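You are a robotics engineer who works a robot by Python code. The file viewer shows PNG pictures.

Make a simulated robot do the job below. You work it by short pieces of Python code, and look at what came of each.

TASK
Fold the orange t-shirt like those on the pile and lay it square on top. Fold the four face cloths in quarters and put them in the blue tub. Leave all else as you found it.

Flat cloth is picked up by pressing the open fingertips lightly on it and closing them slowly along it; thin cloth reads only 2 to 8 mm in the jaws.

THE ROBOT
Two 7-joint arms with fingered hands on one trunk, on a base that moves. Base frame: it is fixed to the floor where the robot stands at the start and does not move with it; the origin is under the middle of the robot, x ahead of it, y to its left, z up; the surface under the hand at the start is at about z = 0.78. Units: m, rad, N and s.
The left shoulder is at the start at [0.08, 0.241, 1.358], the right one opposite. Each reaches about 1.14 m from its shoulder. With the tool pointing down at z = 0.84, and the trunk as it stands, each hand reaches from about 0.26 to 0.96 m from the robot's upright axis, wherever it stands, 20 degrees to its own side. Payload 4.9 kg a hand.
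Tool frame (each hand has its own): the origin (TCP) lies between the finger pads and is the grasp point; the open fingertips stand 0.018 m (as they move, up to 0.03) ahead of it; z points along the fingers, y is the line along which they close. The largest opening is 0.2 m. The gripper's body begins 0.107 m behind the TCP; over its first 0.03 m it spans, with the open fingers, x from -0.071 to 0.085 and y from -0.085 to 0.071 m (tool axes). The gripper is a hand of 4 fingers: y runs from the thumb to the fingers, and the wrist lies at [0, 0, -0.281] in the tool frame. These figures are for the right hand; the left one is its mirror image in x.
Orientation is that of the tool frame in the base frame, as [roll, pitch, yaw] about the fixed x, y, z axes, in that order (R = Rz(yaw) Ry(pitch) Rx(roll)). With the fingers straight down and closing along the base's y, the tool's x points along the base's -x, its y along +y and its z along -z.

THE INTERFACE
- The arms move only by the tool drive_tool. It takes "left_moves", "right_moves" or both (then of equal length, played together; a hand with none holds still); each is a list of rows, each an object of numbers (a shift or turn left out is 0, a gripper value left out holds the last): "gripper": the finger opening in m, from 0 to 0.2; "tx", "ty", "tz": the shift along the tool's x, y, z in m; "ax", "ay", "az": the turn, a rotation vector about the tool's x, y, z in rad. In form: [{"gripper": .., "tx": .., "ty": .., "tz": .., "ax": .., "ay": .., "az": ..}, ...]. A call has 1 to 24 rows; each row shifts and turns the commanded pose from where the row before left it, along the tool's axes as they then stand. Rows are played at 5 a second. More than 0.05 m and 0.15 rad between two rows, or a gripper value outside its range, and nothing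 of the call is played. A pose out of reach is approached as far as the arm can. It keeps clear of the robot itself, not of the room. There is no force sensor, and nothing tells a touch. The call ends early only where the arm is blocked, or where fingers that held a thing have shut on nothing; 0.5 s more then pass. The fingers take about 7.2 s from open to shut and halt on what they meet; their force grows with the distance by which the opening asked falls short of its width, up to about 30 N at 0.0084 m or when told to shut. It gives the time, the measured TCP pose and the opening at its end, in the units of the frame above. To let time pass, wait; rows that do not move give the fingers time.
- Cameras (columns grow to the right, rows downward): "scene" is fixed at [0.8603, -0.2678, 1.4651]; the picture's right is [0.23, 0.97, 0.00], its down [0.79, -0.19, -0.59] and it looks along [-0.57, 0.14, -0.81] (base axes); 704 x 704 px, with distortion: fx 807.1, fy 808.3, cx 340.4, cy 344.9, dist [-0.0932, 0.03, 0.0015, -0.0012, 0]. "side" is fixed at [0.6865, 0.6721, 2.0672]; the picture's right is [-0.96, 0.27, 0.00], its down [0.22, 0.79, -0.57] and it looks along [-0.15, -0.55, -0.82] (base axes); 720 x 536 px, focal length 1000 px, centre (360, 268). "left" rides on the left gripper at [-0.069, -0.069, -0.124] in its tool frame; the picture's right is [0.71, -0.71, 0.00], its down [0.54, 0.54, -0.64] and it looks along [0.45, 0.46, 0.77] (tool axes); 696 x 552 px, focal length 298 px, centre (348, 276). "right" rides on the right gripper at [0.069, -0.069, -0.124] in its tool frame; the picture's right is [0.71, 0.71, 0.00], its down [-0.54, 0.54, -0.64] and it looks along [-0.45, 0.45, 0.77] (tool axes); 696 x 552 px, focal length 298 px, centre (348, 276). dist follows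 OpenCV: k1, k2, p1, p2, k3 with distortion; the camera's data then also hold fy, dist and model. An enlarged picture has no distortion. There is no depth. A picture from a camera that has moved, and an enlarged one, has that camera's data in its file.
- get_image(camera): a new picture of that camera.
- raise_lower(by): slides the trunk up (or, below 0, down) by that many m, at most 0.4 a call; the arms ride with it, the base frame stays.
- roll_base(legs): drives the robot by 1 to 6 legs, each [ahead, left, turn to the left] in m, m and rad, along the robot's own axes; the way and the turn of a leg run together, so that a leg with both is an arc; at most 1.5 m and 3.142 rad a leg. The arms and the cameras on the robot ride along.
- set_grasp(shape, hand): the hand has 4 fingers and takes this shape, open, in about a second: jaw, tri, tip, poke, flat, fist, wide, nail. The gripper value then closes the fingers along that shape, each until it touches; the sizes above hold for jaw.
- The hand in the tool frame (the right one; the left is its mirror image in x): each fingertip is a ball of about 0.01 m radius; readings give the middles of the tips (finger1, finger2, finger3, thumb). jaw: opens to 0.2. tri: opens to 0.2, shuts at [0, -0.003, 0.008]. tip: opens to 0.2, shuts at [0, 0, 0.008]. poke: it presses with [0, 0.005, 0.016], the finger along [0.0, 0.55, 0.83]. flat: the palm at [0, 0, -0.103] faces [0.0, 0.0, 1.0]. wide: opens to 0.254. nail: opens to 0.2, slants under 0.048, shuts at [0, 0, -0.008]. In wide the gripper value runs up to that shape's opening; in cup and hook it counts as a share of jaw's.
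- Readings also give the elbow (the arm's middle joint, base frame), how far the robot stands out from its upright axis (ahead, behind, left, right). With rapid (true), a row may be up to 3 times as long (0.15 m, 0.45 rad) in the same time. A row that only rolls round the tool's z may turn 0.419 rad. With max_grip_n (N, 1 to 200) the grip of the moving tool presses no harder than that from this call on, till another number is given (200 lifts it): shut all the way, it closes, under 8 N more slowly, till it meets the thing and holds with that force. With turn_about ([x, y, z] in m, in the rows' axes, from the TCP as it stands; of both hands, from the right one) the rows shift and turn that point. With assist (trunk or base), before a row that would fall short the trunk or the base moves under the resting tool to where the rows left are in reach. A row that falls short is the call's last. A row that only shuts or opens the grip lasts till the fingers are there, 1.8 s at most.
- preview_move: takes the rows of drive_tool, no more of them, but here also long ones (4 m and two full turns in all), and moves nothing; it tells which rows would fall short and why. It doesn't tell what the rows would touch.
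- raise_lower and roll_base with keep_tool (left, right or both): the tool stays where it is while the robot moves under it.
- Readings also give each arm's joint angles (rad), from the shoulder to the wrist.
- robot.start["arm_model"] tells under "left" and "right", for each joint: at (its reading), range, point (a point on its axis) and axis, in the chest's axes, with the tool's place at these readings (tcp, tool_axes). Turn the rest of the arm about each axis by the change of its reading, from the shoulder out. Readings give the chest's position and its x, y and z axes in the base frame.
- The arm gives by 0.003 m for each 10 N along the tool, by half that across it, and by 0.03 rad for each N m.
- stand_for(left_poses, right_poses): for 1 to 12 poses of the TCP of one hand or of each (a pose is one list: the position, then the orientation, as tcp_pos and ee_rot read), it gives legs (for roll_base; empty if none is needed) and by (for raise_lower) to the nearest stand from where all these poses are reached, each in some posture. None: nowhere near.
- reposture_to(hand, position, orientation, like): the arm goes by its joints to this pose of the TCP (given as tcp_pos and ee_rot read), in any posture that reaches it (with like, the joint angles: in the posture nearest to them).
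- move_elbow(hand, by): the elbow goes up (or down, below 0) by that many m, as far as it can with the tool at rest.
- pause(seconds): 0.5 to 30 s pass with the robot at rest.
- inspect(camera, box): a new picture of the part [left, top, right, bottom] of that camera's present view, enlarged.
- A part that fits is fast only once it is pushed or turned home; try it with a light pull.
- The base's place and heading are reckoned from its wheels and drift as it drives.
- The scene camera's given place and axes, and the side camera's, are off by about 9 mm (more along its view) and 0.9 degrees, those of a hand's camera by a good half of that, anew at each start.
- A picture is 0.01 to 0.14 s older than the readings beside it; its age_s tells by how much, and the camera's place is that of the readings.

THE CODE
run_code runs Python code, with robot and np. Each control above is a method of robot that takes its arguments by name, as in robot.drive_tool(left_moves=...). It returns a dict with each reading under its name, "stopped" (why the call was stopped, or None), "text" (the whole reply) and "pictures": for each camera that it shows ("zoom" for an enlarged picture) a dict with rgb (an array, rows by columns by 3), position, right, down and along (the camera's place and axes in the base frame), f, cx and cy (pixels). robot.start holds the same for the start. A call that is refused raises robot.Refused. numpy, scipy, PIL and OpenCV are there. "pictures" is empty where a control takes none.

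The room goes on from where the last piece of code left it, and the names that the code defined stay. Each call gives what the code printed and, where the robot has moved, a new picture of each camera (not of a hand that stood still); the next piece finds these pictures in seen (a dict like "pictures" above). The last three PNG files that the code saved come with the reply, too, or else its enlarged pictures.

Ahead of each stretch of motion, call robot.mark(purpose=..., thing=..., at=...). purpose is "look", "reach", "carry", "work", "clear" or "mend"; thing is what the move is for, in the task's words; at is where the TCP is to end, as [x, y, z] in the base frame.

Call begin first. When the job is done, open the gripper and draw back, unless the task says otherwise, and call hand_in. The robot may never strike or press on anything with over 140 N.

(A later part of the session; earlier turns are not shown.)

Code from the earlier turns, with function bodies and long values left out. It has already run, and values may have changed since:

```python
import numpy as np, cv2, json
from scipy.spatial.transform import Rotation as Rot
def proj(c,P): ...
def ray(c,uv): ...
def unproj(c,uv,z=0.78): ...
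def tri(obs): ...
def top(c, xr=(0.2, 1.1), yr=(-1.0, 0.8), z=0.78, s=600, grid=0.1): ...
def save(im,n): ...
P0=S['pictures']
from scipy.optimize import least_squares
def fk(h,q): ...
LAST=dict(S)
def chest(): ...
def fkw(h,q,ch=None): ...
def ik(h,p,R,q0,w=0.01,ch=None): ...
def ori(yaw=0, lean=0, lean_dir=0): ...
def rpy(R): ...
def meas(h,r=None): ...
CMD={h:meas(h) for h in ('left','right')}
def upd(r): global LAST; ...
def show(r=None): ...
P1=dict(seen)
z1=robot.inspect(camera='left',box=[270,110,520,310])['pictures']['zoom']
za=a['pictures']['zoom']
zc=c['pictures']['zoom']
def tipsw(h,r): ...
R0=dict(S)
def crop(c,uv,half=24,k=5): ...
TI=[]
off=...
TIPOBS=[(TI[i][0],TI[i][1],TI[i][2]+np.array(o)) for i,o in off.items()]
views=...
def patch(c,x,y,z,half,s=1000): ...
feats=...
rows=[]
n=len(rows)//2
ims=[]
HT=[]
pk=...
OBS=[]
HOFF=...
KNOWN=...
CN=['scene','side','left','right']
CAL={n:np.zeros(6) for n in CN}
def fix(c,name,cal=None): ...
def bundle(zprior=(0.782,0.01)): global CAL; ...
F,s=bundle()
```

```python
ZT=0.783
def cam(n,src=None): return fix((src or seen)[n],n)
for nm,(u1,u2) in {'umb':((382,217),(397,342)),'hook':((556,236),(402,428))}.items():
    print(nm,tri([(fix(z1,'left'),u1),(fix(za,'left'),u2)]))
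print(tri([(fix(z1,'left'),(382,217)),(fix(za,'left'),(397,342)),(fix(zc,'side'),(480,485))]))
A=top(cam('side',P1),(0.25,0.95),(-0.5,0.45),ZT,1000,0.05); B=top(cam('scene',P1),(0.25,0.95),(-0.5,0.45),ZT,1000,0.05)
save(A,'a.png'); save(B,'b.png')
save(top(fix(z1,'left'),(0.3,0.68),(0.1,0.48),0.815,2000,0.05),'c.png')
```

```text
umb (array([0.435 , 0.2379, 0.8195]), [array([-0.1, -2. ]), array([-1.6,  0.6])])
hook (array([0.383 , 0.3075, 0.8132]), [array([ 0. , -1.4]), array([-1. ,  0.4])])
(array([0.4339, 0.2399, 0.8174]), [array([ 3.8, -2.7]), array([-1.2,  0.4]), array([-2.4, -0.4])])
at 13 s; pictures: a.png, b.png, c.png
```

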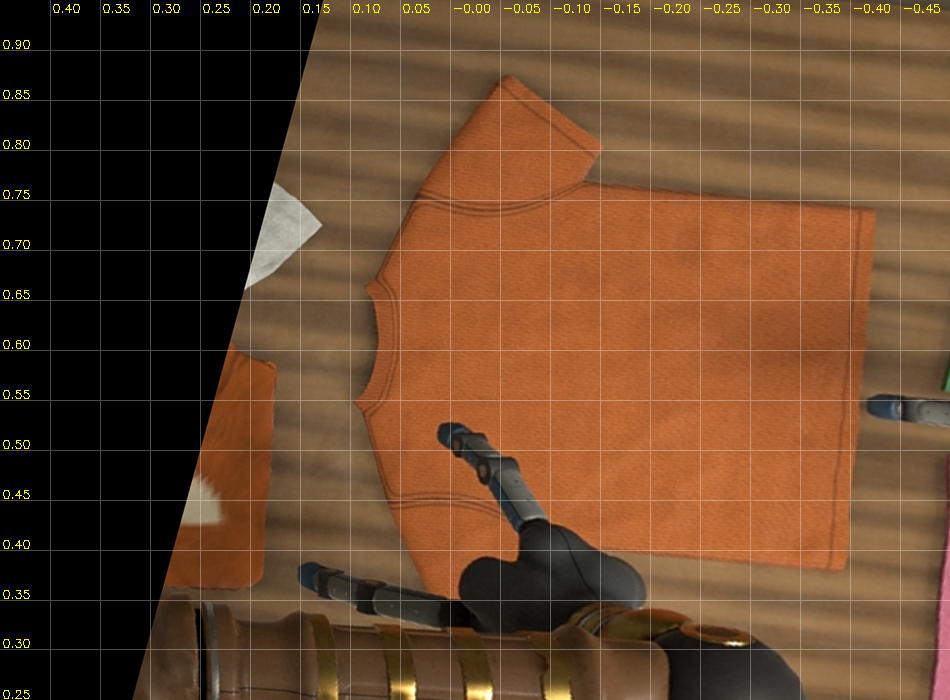

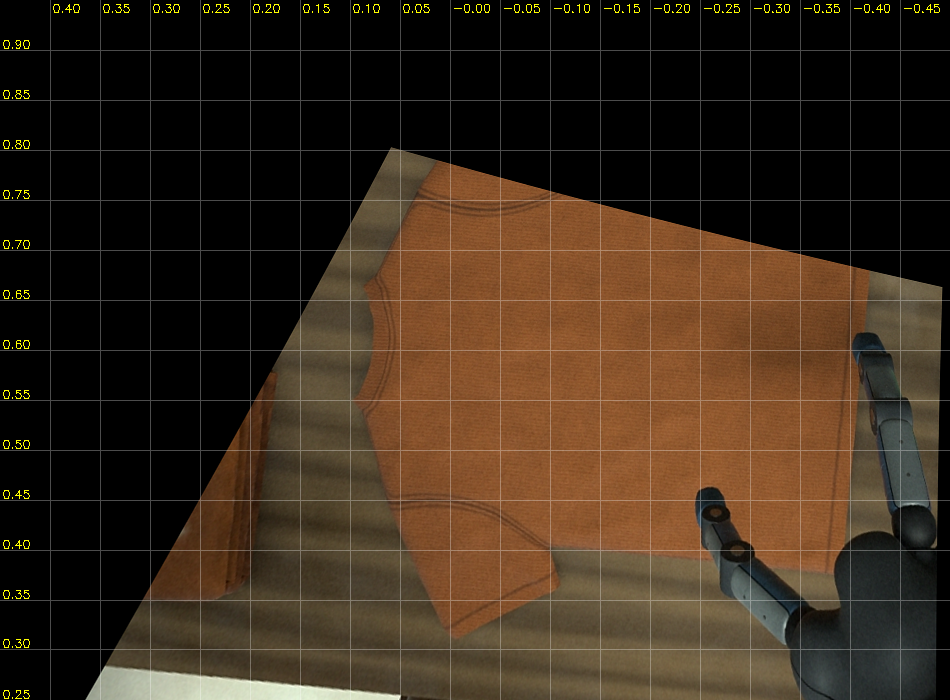

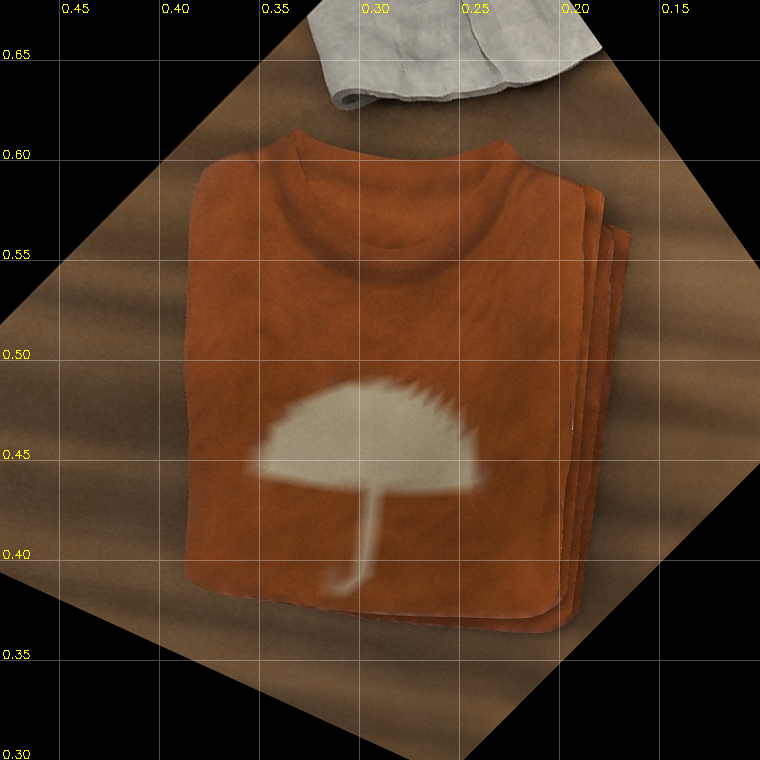

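```python
O=np.array([0.5595,-0.410]); U=np.array([0.0926,0.9957]); V=np.array([0.9957,-0.0926])
def sh(u,v,z): return np.r_[O+u*U+v*V,z]
robot.mark(purpose='reach',thing='orange t-shirt',at=sh(0.36,-0.26,0.80).tolist())
r=upd(robot.set_grasp(shape='tip',hand='left')); r=upd(robot.set_grasp(shape='tip',hand='right')); print(r['text'])
```

```text
clock: 14.7
left_tcp_pos: [0.4406, 0.1401, 1.0599]
left_ee_rot: [-3.142, 0.002, 1.573]
left_grip_width: 0.1996
left_shape: tip
left_fingertips: [[-0.144, 0.0, -0.0108], [0.0006, 0.1105, 0.0075], [0.1458, -0.0001, -0.0133], [0.0, -0.1106, 0.0081]]
left_joint angles: [0.862, 1.323, -1.508, 2.447, 1.456, -1.798, 1.564]
left_elbow: [0.394, 0.544, 1.251]
right_tcp_pos: [0.5663, -0.3726, 0.9897]
right_ee_rot: [3.14, -0.004, 3.141]
right_grip_width: 0.1999
right_shape: tip
right_fingertips: [[0.14, -0.0001, -0.0078], [0.0003, 0.1088, 0.0077], [-0.1402, -0.0006, -0.0093], [-0.0004, -0.1105, 0.0074]]
right_joint angles: [1.262, 1.382, -1.653, 2.073, 1.368, -1.59, -0.752]
right_elbow: [0.253, -0.646, 1.271]
trunk travel left (down, up): [-0.376, 0.464]
robot x, y, heading: [0.0017, -0.0002, -0.003]
stands out: [0.72, 0.3, 0.63, 0.73]
chest position: [0.0026, -0.0005, 1.3591]
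chest axes: [[1.0, 0.0, -0.0019], [0.0, 1.0, 0.0004], [0.0019, -0.0004, 1.0]]
at 15 s; pictures: scene, side
```

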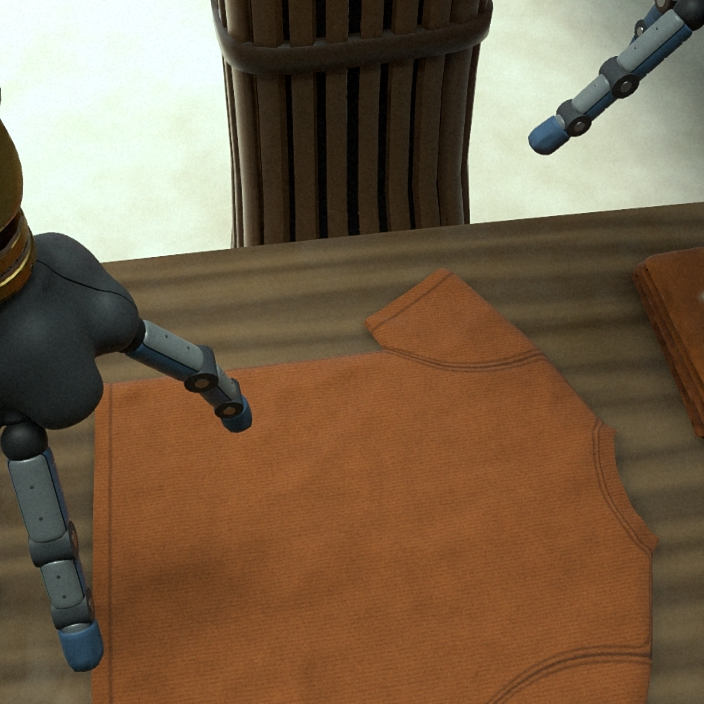

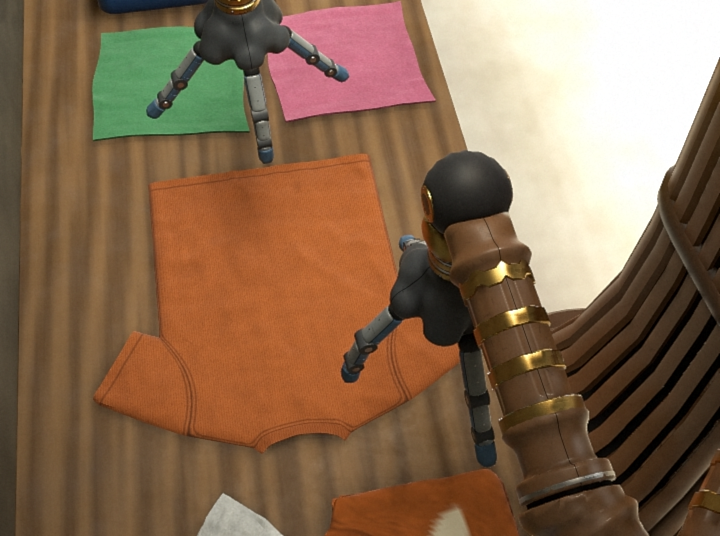

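```python
from scipy.spatial.transform import Slerp
from scipy.interpolate import PchipInterpolator
GR={'left':0.2,'right':0.2}
def to_rows(h,traj,start=None):
    p0,R0_=start or CMD[h]; rows=[]
    for p,R,g in traj:
        t=R0_.T@(p-p0); a=Rot.from_matrix(R0_.T@R).as_rotvec()
        row=dict(tx=float(t[0]),ty=float(t[1]),tz=float(t[2]),ax=float(a[0]),ay=float(a[1]),az=float(a[2]))
        if g is not None: row['gripper']=float(np.clip(g,0,0.2))
        rows.append(row); p0,R0_=p,R
    return rows
def ease(s): return s*s*(3-2*s)*0.6+0.4*s
def path(h,wps,n,g=None,start=None,es=True):
    """wps: list of (p,R); a smooth curve through them in n rows; g: end opening, spread over the rows"""
    W=[start or CMD[h]]+[(np.array(p,float),R) for p,R in wps]
    d=[max(np.linalg.norm(b[0]-a[0]),Rot.from_matrix(b[1]@a[1].T).magnitude()/3,1e-4) for a,b in zip(W,W[1:])]
    s=np.r_[0,np.cumsum(d)]; s/=s[-1]
    P=PchipInterpolator(s,np.array([w[0] for w in W])); Q=Slerp(s,Rot.from_matrix([w[1] for w in W]))
    out=[]
    for i in range(1,n+1):
        t=min(1.0,ease(i/n) if es else i/n)
        gi=None
        if g is not None:
            dg=g-GR[h]; step=max(abs(dg)/n,0.0055); gi=GR[h]+np.sign(dg)*min(abs(dg),step*i)
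        out.append((P(t),Q(t).as_matrix(),gi))
    return out
def play(L=None,R=None,verbose=True,**kw):
    T={h:t for h,t in (('left',L),('right',R)) if t}
    n=len(next(iter(T.values()))); k=int(np.ceil(n/24)); cuts=np.linspace(0,n,k+1).round().astype(int)
    for h,t in T.items():
        for rw in to_rows(h,t):
            assert np.linalg.norm([rw['tx'],rw['ty'],rw['tz']])<=0.05 and np.linalg.norm([rw['ax'],rw['ay'],rw['az']])<=0.15,(h,rw)
    for a_,b_ in zip(cuts,cuts[1:]):
        r=upd(robot.drive_tool(**{h+'_moves':to_rows(h,t[a_:b_]) for h,t in T.items()},**kw))
        for h,t in T.items():
            CMD[h]=(t[b_-1][0],t[b_-1][1])
            gs=[x[2] for x in t[a_:b_] if x[2] is not None]
            if gs: GR[h]=gs[-1]
        if r['stopped'] or max(np.linalg.norm(meas(h)[0]-CMD[h][0]) for h in T)>0.015:
            print('!!',r['text']); show(); raise RuntimeError('stopped')
    if verbose:
        show()
        for h in T: print(h,'tips',LAST[h+'_fingertips'])
    return r
def prev(L=None,R=None):
    T={h:t for h,t in (('left',L),('right',R)) if t}
    n=len(next(iter(T.values()))); idx=np.unique(np.linspace(0,n-1,min(n,24)).round().astype(int))
    r=robot.preview_move(**{h+'_moves':to_rows(h,[t[i] for i in idx]) for h,t in T.items()}); print(r['text'][:900]); return r
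YS=-5.3
gL=sh(0.372,-0.2495,0.83); gR=sh(0.032,-0.171,0.83)
TL=path('left',[(gL+[0.02,0.02,0.06],ori(YS-90)),(gL,ori(YS-90))],24,0.035)
TR=path('right',[(gR+[0.02,0,0.05],ori(YS)),(gR,ori(YS))],24,0.03)
TL[-1]=(*TL[-1][:2],0.035); TR[-1]=(*TR[-1][:2],0.03)
prev(TL,TR)
```

```text
every row is in reach
left fingertips at the last pose, as now bent (base frame): [[0.332, -0.16, 0.841], [0.455, -0.027, 0.822], [0.359, 0.129, 0.843], [0.236, -0.006, 0.822]]
right fingertips at the last pose, as now bent (base frame): [[0.252, -0.348, 0.838], [0.401, -0.253, 0.822], [0.531, -0.374, 0.838], [0.381, -0.471, 0.822]]
at 15 s; pictures: scene, side
```

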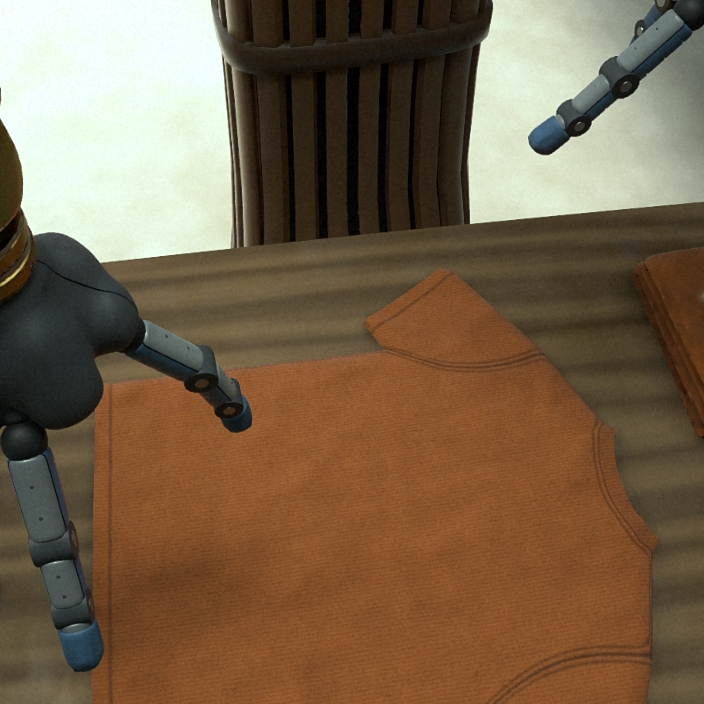

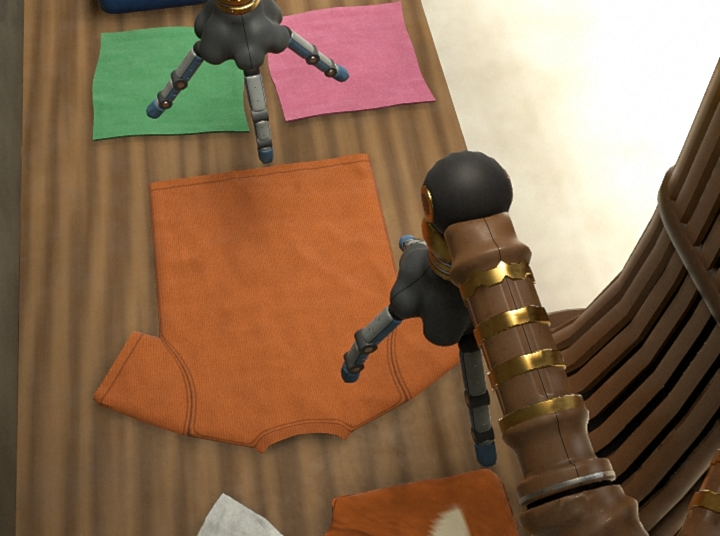

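```python
robot.mark(purpose='reach',thing='orange t-shirt',at=gL.tolist())
r=play(TL,TR)
```

```text
t 20.8 stopped None
left [ 0.3447 -0.0169  0.8298] err [-0.8 -0.4 -0.2] rot [-0. -0. -0.] grip 0.0329 q [0.476, 1.093, -2.016, 2.258, 0.927, -1.569, 1.801]
right [ 0.3908 -0.3621  0.8306] err [-1.4  0.2  0.6] rot [ 0.2 -0.1  0.2] grip 0.0313 q [1.595, 1.227, -2.128, 2.34, 0.935, -1.443, -0.599]
left tips [[-0.1453, 0.0004, -0.0133], [-0.0009, 0.0259, 0.0075], [0.1444, 0.0002, -0.0107], [-0.0007, -0.0266, 0.0084]]
right tips [[0.1451, 0.0003, -0.0118], [0.0004, 0.024, 0.0064], [-0.1449, 0.0001, -0.0126], [-0.0003, -0.0253, 0.0082]]
at 21 s; pictures: scene, right, left, side
```

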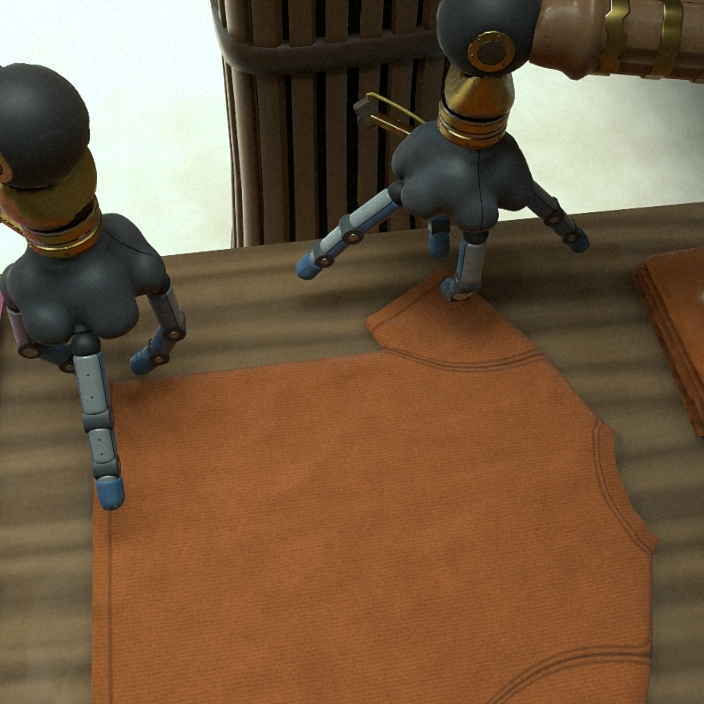

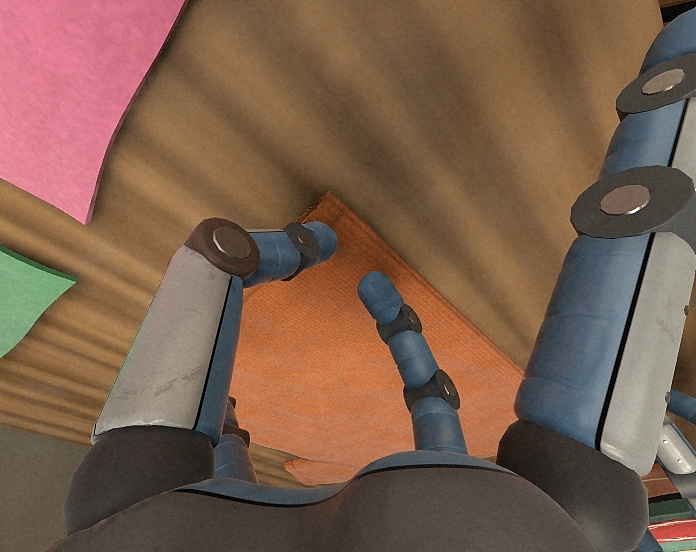

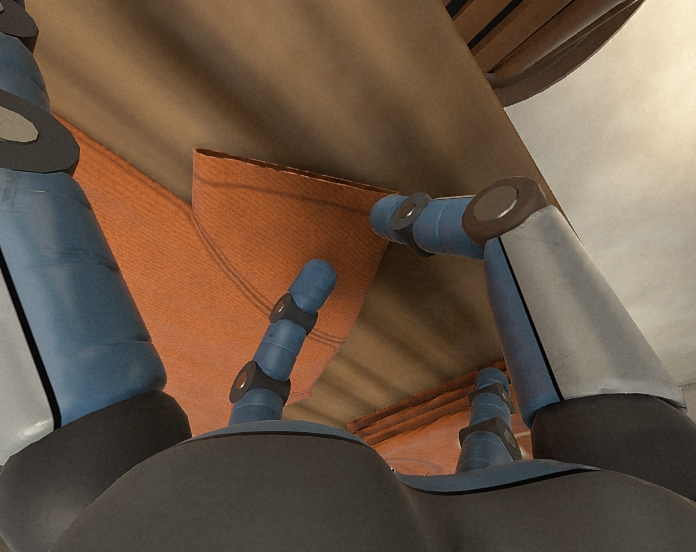

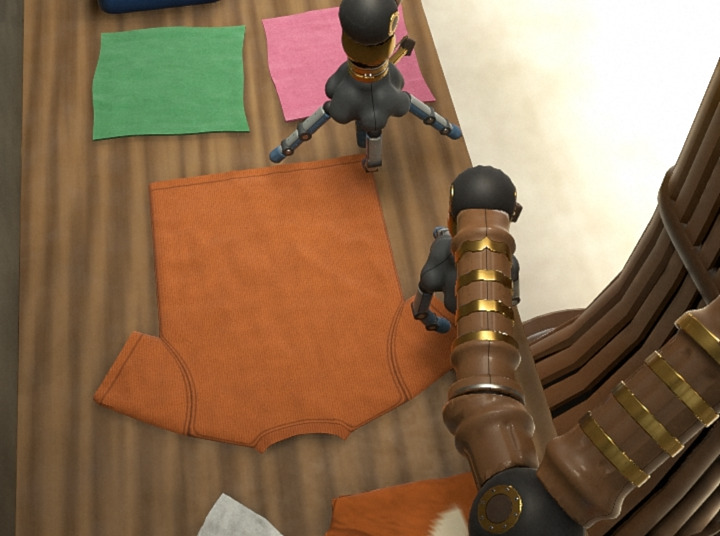

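```python
P2=dict(seen); R2=dict(LAST)
zl=robot.inspect(camera='left',box=[180,120,440,326])['pictures']['zoom']
zr=robot.inspect(camera='right',box=[270,170,430,297])['pictures']['zoom']
def mark_pts(im,pts,xr,yr,s,col=(0,255,255),rad=0.0):
    for p in pts:
        q=(int((yr[1]-p[1])*s),int((xr[1]-p[0])*s)); cv2.circle(im,q,max(2,int(rad*s)),col,1)
    return im
def near(h,z=ZT,half=0.08,s=3000,src=None,ctr=None):
    p=CMD[h][0] if ctr is None else ctr; xr=(p[0]-half,p[0]+half); yr=(p[1]-half,p[1]+half)
    im=top(cam(h,src),xr,yr,z,s,0.05); return mark_pts(im,tipsw(h,LAST),xr,yr,s,rad=0.01)
save(np.hstack([near('left'),near('right')]),'a.png')
save(np.hstack([zl['rgb'],zr['rgb']]),'b.png')
```

```text
at 21 s; pictures: a.png, b.png
```

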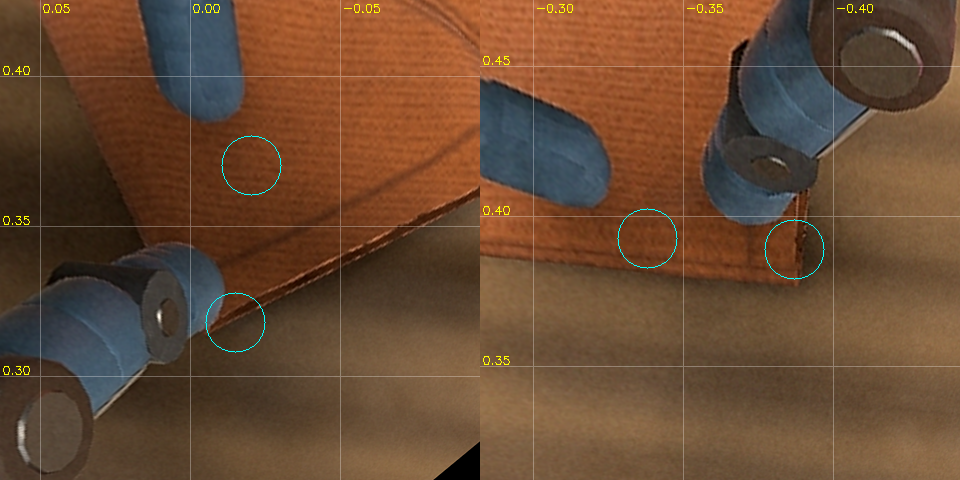

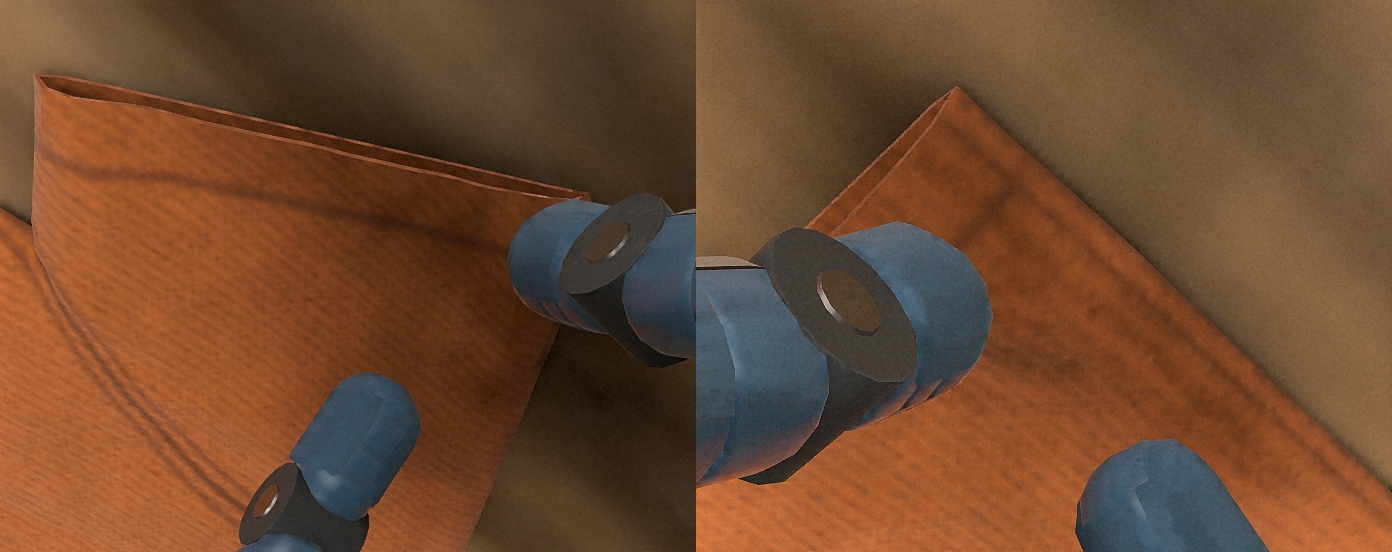

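```python
gL=np.array([0.3495,-0.0105,0.803]); gR=np.array([0.3935,-0.3565,0.803])
robot.mark(purpose='reach',thing='orange t-shirt',at=gL.tolist())
r=play(path('left',[(gL,CMD['left'][1])],5),path('right',[(gR,CMD['right'][1])],5))
def dz(d,hs=('left','right'),n=1,**kw):
    T={h:path(h,[(CMD[h][0]+[0,0,d],CMD[h][1])],n) for h in hs}
    return play(T.get('left'),T.get('right'),**kw)
r=dz(-0.003)
```

```text
t 22.4 stopped None
left [ 0.349  -0.0105  0.8026] err [-0.5  0.  -0.4] rot [-0. -0. -0.] grip 0.0347 q [0.501, 1.075, -2.065, 2.22, 0.885, -1.525, 1.77]
right [ 0.3925 -0.3563  0.8033] err [-1.   0.2  0.3] rot [ 0.2 -0.1  0.2] grip 0.0307 q [1.583, 1.194, -2.171, 2.297, 0.887, -1.417, -0.597]
left tips [[-0.1453, 0.0004, -0.0133], [0.0, 0.0271, 0.0076], [0.1459, -0.0004, -0.0137], [-0.0007, -0.0266, 0.0084]]
right tips [[0.1439, 0.0001, -0.0105], [0.0007, 0.0241, 0.008], [-0.144, -0.0007, -0.0106], [-0.0003, -0.0253, 0.0082]]
t 22.9 stopped None
left [ 0.3491 -0.0109  0.8008] err [-0.4 -0.4  0.8] rot [-0. -0. -0.] grip 0.035 q [0.501, 1.073, -2.066, 2.215, 0.883, -1.524, 1.768]
right [ 0.3927 -0.3559  0.801 ] err [-0.8  0.6  1. ] rot [ 0.2 -0.1  0.2] grip 0.0307 q [1.581, 1.192, -2.175, 2.292, 0.883, -1.414, -0.597]
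left tips [[-0.1453, 0.0004, -0.0133], [0.0, 0.0271, 0.0076], [0.1459, -0.0004, -0.0137], [-0.0007, -0.0266, 0.0084]]
right tips [[0.1439, 0.0001, -0.0105], [0.0007, 0.0241, 0.008], [-0.144, -0.0007, -0.0106], [-0.0003, -0.0253, 0.0082]]
at 23 s; pictures: scene, right, left, side
```

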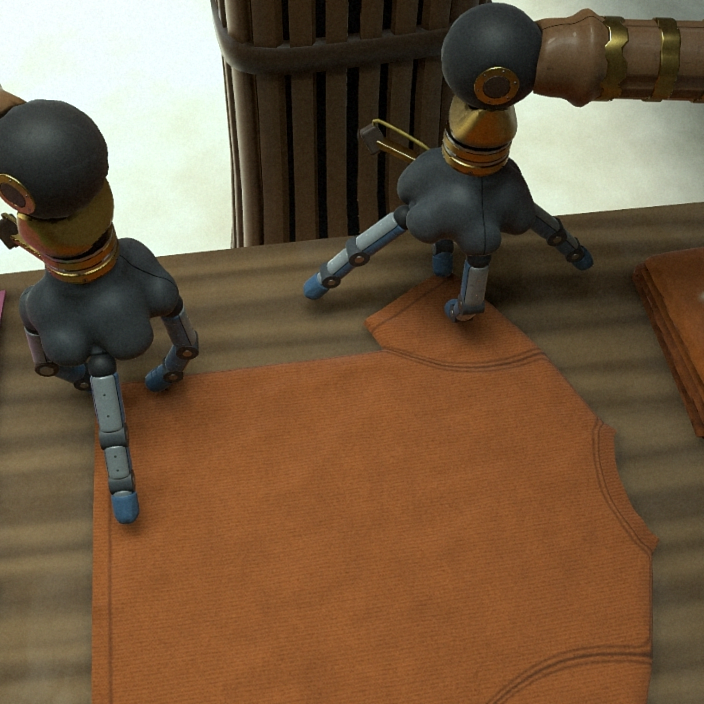

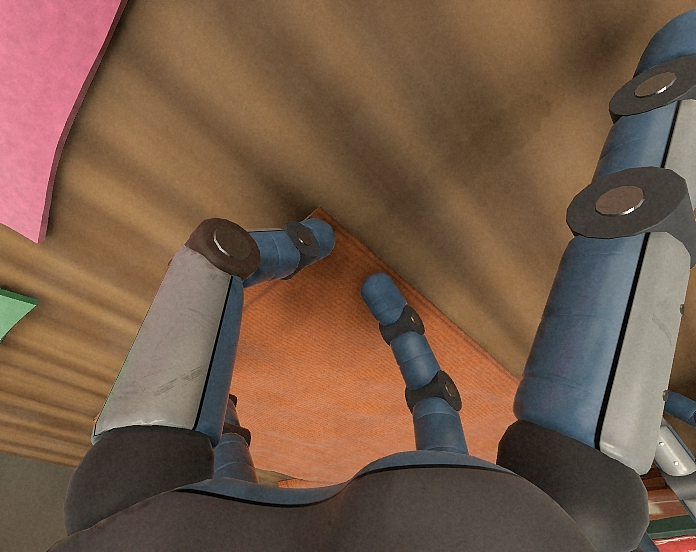

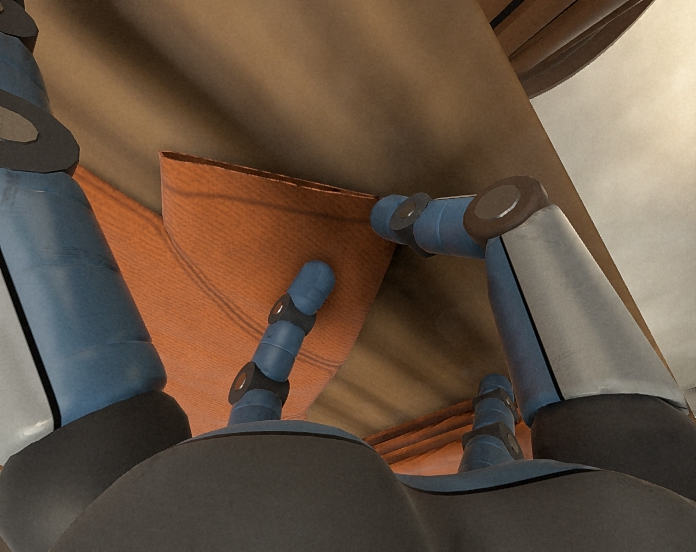

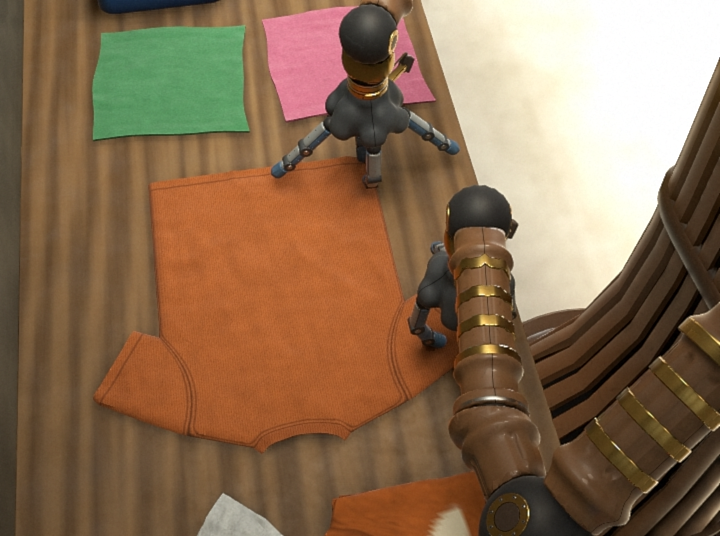

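```python
r=dz(-0.0025,n=2)
```

```text
t 23.7 stopped None
left [ 0.349  -0.0109  0.8003] err [-0.5 -0.4  2.8] rot [-0. -0. -0.] grip 0.0353 q [0.501, 1.072, -2.066, 2.213, 0.881, -1.522, 1.766]
right [ 0.3926 -0.3561  0.8001] err [-0.9  0.4  2.6] rot [-0.1 -0.2  0.2] grip 0.031 q [1.58, 1.19, -2.176, 2.29, 0.878, -1.415, -0.595]
left tips [[-0.1453, 0.0004, -0.0133], [0.0, 0.0271, 0.0076], [0.1459, -0.0004, -0.0137], [-0.0007, -0.0266, 0.0084]]
right tips [[0.1439, 0.0001, -0.0105], [0.0007, 0.0241, 0.008], [-0.144, -0.0007, -0.0106], [-0.0002, -0.0232, 0.0074]]
at 24 s; pictures: scene, side
```

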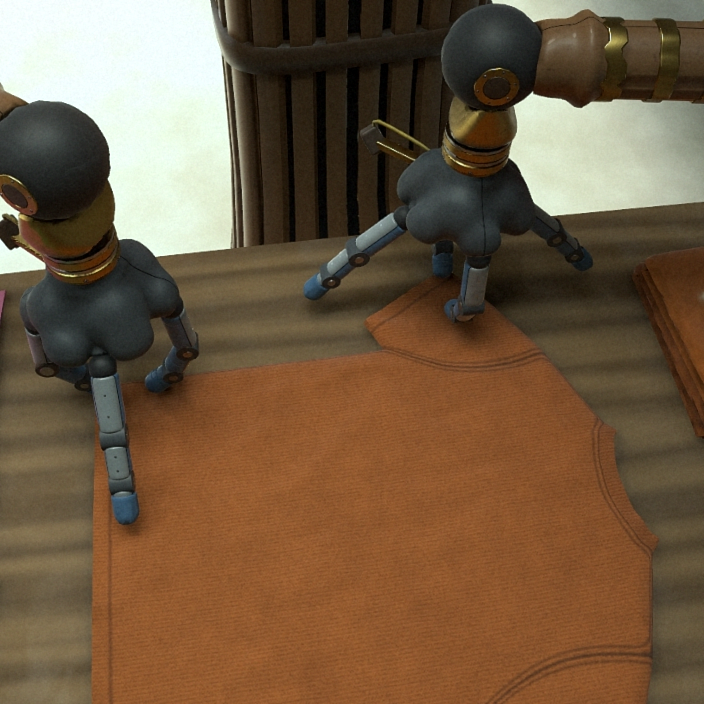

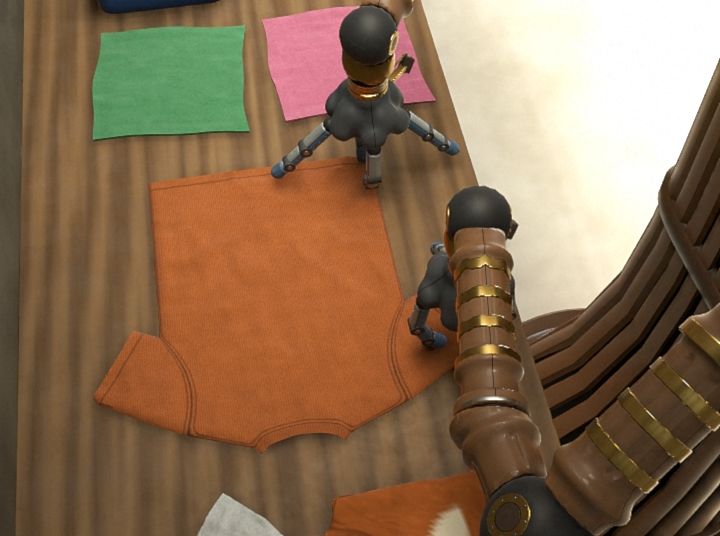

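```python
def closing(h,shift,n=8,dzz=0.0,wend=0.006,hold=2):
    p,R=CMD[h]; w0=GR[h]; out=[]
    for i in range(1,n+1):
        w=w0*(1-i/n); fr=min(1,(w0-w)/(w0-wend))
        out.append((p+np.array(shift)*fr+[0,0,dzz*i/n],R,w))
    return out+[out[-1]]*hold
V3=np.r_[V,0]; U3=np.r_[U,0]
robot.mark(purpose='reach',thing='orange t-shirt',at=(CMD['left'][0]+V3*0.013).tolist())
r=play(closing('left',V3*0.013,7,0.001),closing('right',U3*0.011,7,0.001),max_grip_n=20)
```

```text
t 26.3 stopped None
left [ 0.3615 -0.0121  0.7982] err [-0.9 -0.4 -0.3] rot [-0. -0. -0.] grip 0.0139 q [0.496, 1.086, -2.058, 2.19, 0.899, -1.503, 1.747]
right [ 0.3928 -0.345   0.7984] err [-1.7  0.5 -0.1] rot [ 0.2 -0.1  0.2] grip 0.0056 q [1.566, 1.176, -2.18, 2.295, 0.869, -1.424, -0.574]
left tips [[-0.1156, 0.0003, 0.0072], [-0.0004, 0.0078, 0.0028], [0.1171, -0.0004, 0.0059], [0.0001, -0.0106, 0.0046]]
right tips [[0.1181, -0.0005, 0.005], [-0.0002, 0.0089, 0.0052], [-0.1209, 0.0002, 0.0047], [-0.0003, -0.0045, 0.0048]]
at 26 s; pictures: scene, right, left, side
```

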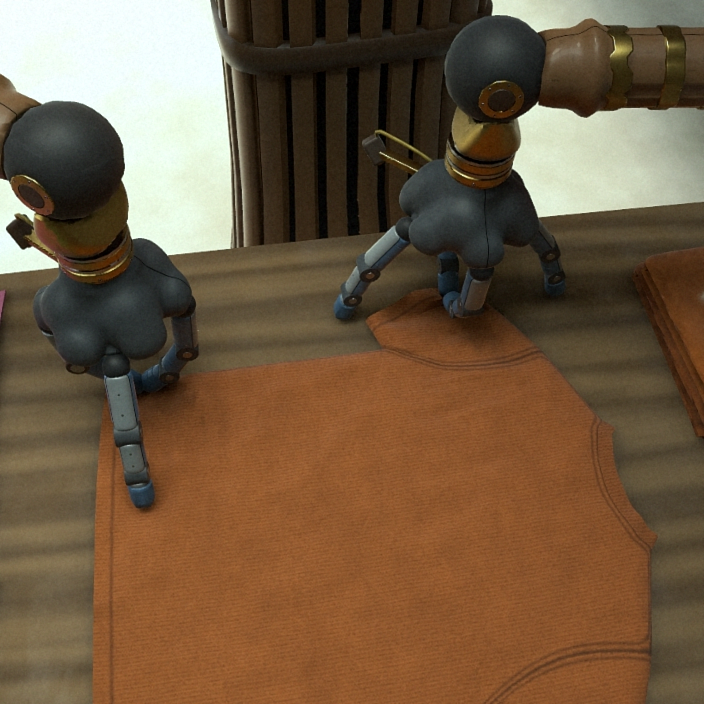

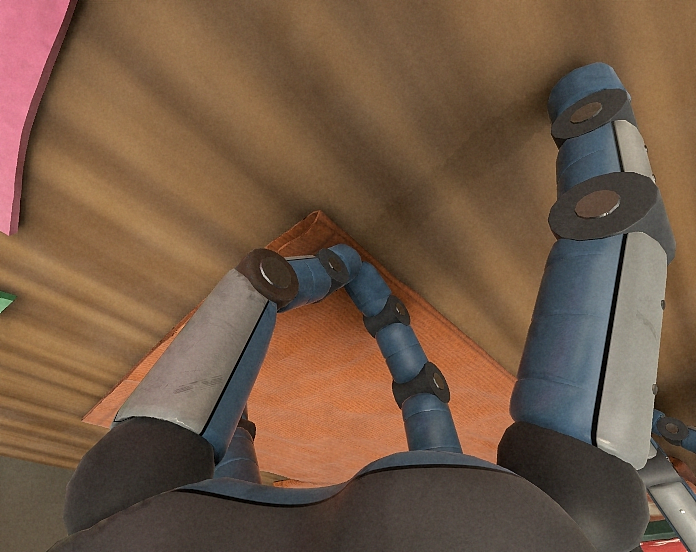

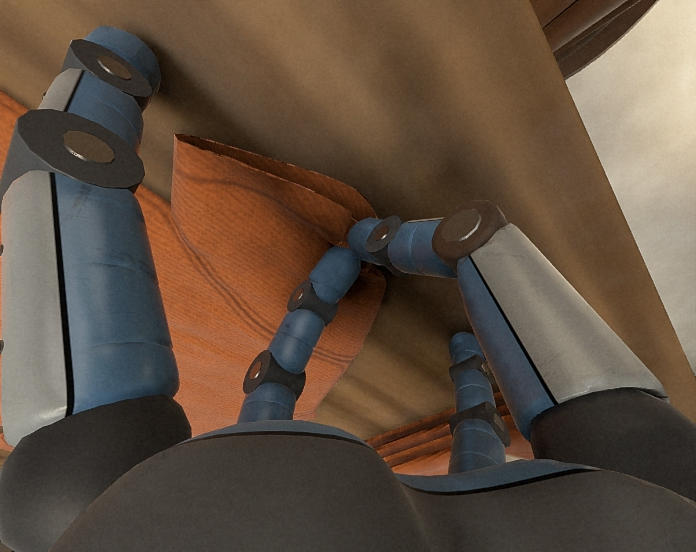

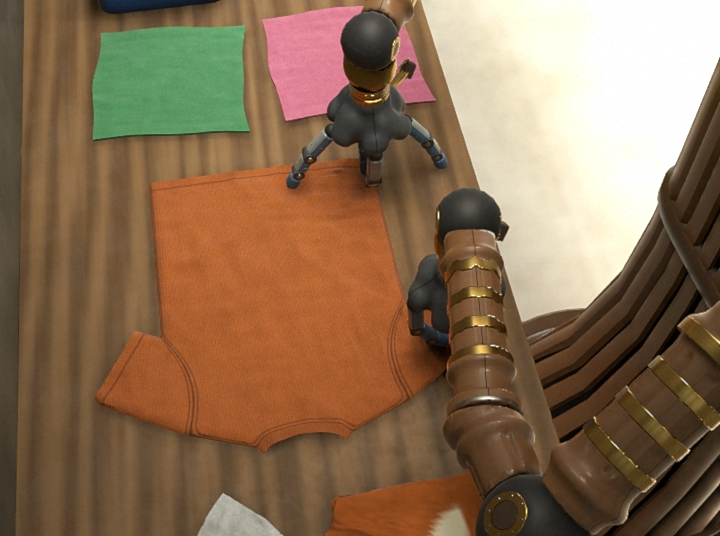

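```python
zl=robot.inspect(camera='left',box=[270,170,440,305])['pictures']['zoom']
zr=robot.inspect(camera='right',box=[265,195,425,322])['pictures']['zoom']
zs=robot.inspect(camera='scene',box=[80,330,220,470])['pictures']['zoom']
print(LAST['text'])
```

```text
clock: 26.3
left_tcp_pos: [0.3615, -0.0121, 0.7982]
left_ee_rot: [3.141, 0.0, 1.478]
left_grip_width: 0.0139
left_shape: tip
left_fingertips: [[-0.1156, 0.0003, 0.0072], [-0.0004, 0.0078, 0.0028], [0.1171, -0.0004, 0.0059], [0.0001, -0.0106, 0.0046]]
left_joint angles: [0.496, 1.086, -2.058, 2.19, 0.899, -1.503, 1.747]
left_elbow: [0.437, 0.393, 1.132]
right_tcp_pos: [0.3928, -0.345, 0.7984]
right_ee_rot: [3.138, 0.002, 3.052]
right_grip_width: 0.0056
right_shape: tip
right_fingertips: [[0.1181, -0.0005, 0.005], [-0.0002, 0.0089, 0.0052], [-0.1209, 0.0002, 0.0047], [-0.0003, -0.0045, 0.0048]]
right_joint angles: [1.566, 1.176, -2.18, 2.295, 0.869, -1.424, -0.574]
right_elbow: [0.116, -0.645, 1.164]
left joints allow a turn about the tool's z of: [5.236, -1.92]
right joints allow a turn about the tool's z of: [3.84, -2.967]
trunk travel left (down, up): [-0.376, 0.464]
robot x, y, heading: [0.0017, -0.0002, -0.003]
stands out: [0.53, 0.3, 0.47, 0.73]
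chest position: [0.002, -0.001, 1.3583]
chest axes: [[1.0, 0.0, -0.0014], [0.0, 1.0, 0.0007], [0.0014, -0.0007, 1.0]]
at 26 s; pictures: 026_zoom.png, 027_zoom.png, 028_zoom.png
```

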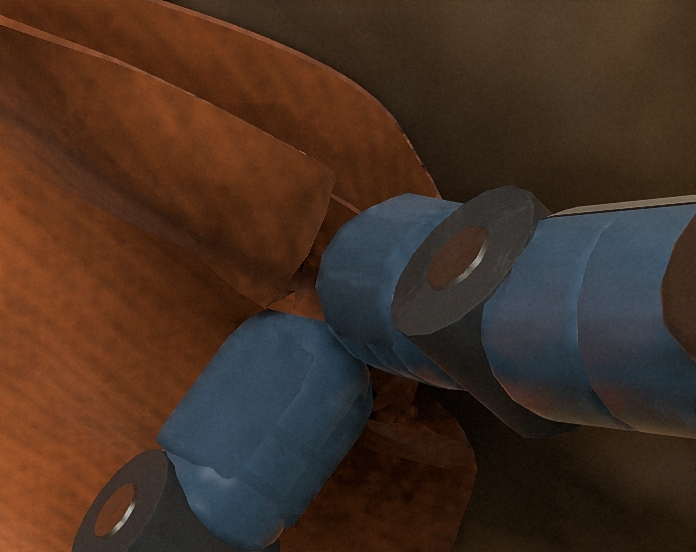

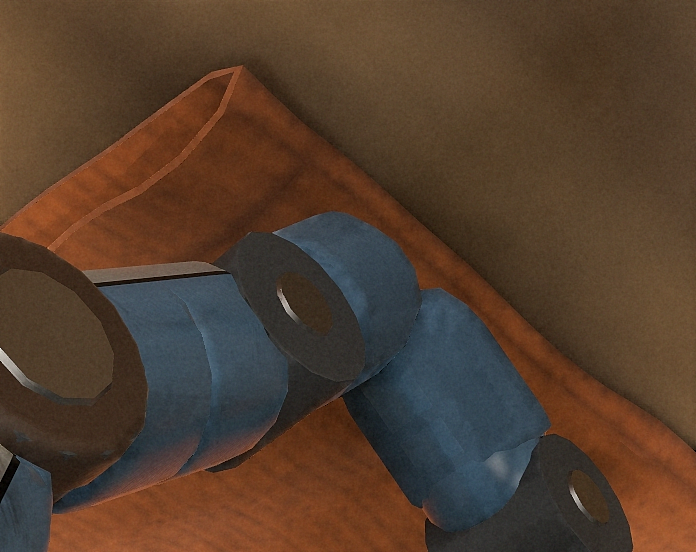

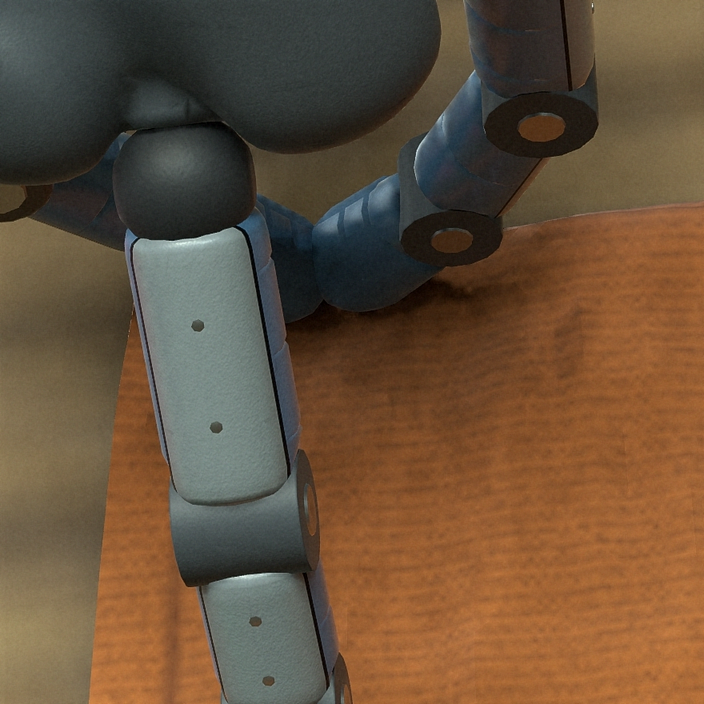

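```python
gR=sh(0.035,-0.147,0.822)
robot.mark(purpose='mend',thing='orange t-shirt',at=gR.tolist())
pR=CMD['right'][0]
TR=path('right',[(pR+[0,0,0.028],CMD['right'][1])],4)
TR+=path('right',[(gR,ori(YS-90))],16,0.045,start=TR[-1][:2])
TL=path('left',[(CMD['left'][0]+V3*0.006+[0,0,0.03],CMD['left'][1])],8); TL+=[TL[-1]]*12
r=play(TL,TR)
```

```text
t 30.8 stopped None
left [ 0.3679 -0.0128  0.8282] err [-0.5 -0.5 -0.3] rot [-0. -0. -0.] grip 0.0139 q [0.496, 1.107, -2.002, 2.224, 0.948, -1.545, 1.747]
right [ 0.4152 -0.3611  0.8223] err [-1.2  0.4  0.3] rot [ 0.1  0.2 -0.3] grip 0.0443 q [1.642, 1.04, -2.037, 2.274, 0.883, -1.602, 0.845]
left tips [[-0.1156, 0.0003, 0.0072], [-0.0004, 0.0078, 0.0028], [0.1171, -0.0004, 0.0059], [0.0001, -0.0106, 0.0046]]
right tips [[0.1465, -0.0001, -0.0128], [-0.0014, 0.0317, 0.0074], [-0.1464, 0.0001, -0.0129], [0.0, -0.032, 0.0076]]
at 31 s; pictures: scene, right, left, side
```

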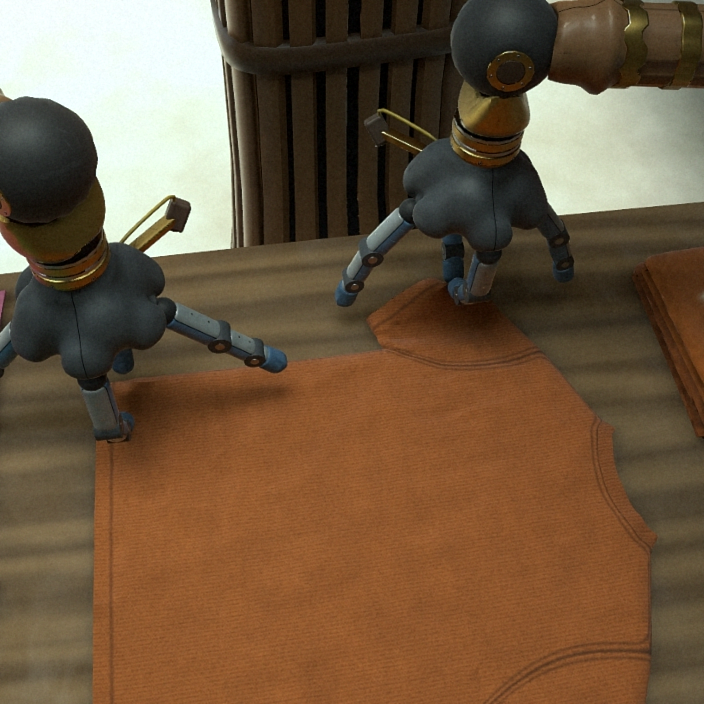

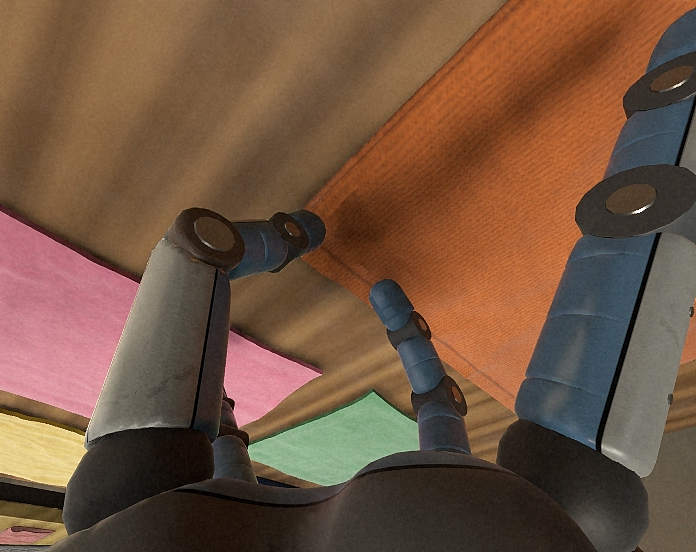

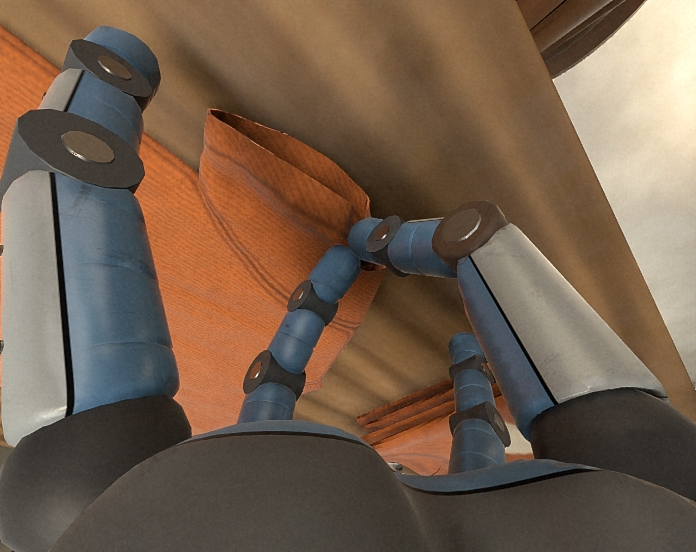

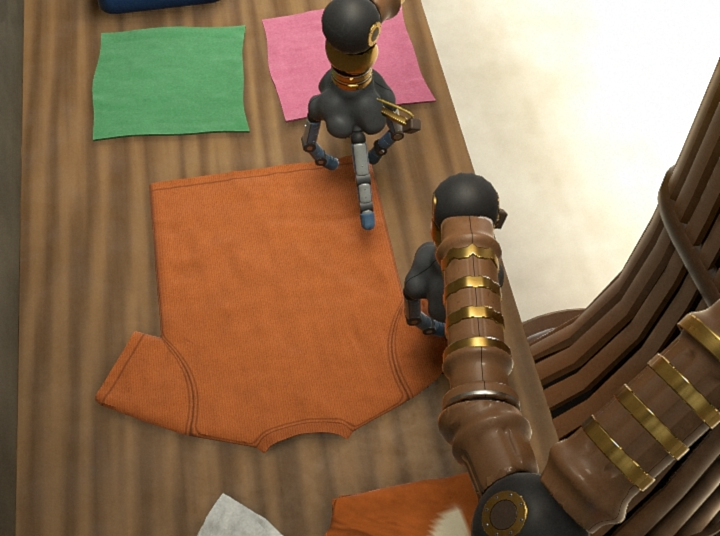

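```python
P3=dict(seen)
save(np.hstack([near('right'),top(cam('scene'),(0.335,0.495),(-0.44,-0.28),ZT,3000,0.05)]),'a.png')
z=robot.inspect(camera='right',box=[0,380,200,552])
save(top(cam('right'),(0.1,1.1),(-1.8,-0.3),ZT,600),'b.png')
save(z['pictures']['zoom']['rgb'],'c.png')
```

```text
Traceback (most recent call last):
  File "code22", line 3, in <module>
    save(np.hstack([near('right'),top(cam('scene'),(0.335,0.495),(-0.44,-0.28),ZT,3000,0.05)]),'a.png')
         ~~~~~~~~~^^^^^^^^^^^^^^^^^^^^^^^^^^^^^^^^^^^^^^^^^^^^^^^^^^^^^^^^^^^^^^^^^^^^^^^^^^^^
ValueError: all the input array dimensions except for the concatenation axis must match exactly, but along dimension 0, the array at index 0 has size 480 and the array at index 1 has size 479
at 31 s; pictures: none, as the robot has not moved
```

```python
def hcat(ims):
    H=max(i.shape[0] for i in ims); return np.hstack([np.pad(i,((0,H-i.shape[0]),(0,0),(0,0))) for i in ims])
def vcat(ims):
    W=max(i.shape[1] for i in ims); return np.vstack([np.pad(i,((0,0),(0,W-i.shape[1]),(0,0))) for i in ims])
save(hcat([near('right'),top(cam('scene'),(0.335,0.495),(-0.44,-0.28),ZT,3000,0.05)]),'a.png')
z=robot.inspect(camera='right',box=[0,380,200,552])
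save(top(cam('right'),(0.1,1.1),(-1.8,-0.3),ZT,600),'b.png')
save(z['pictures']['zoom']['rgb'],'c.png')
```

```text
at 31 s; pictures: a.png, b.png, c.png
```

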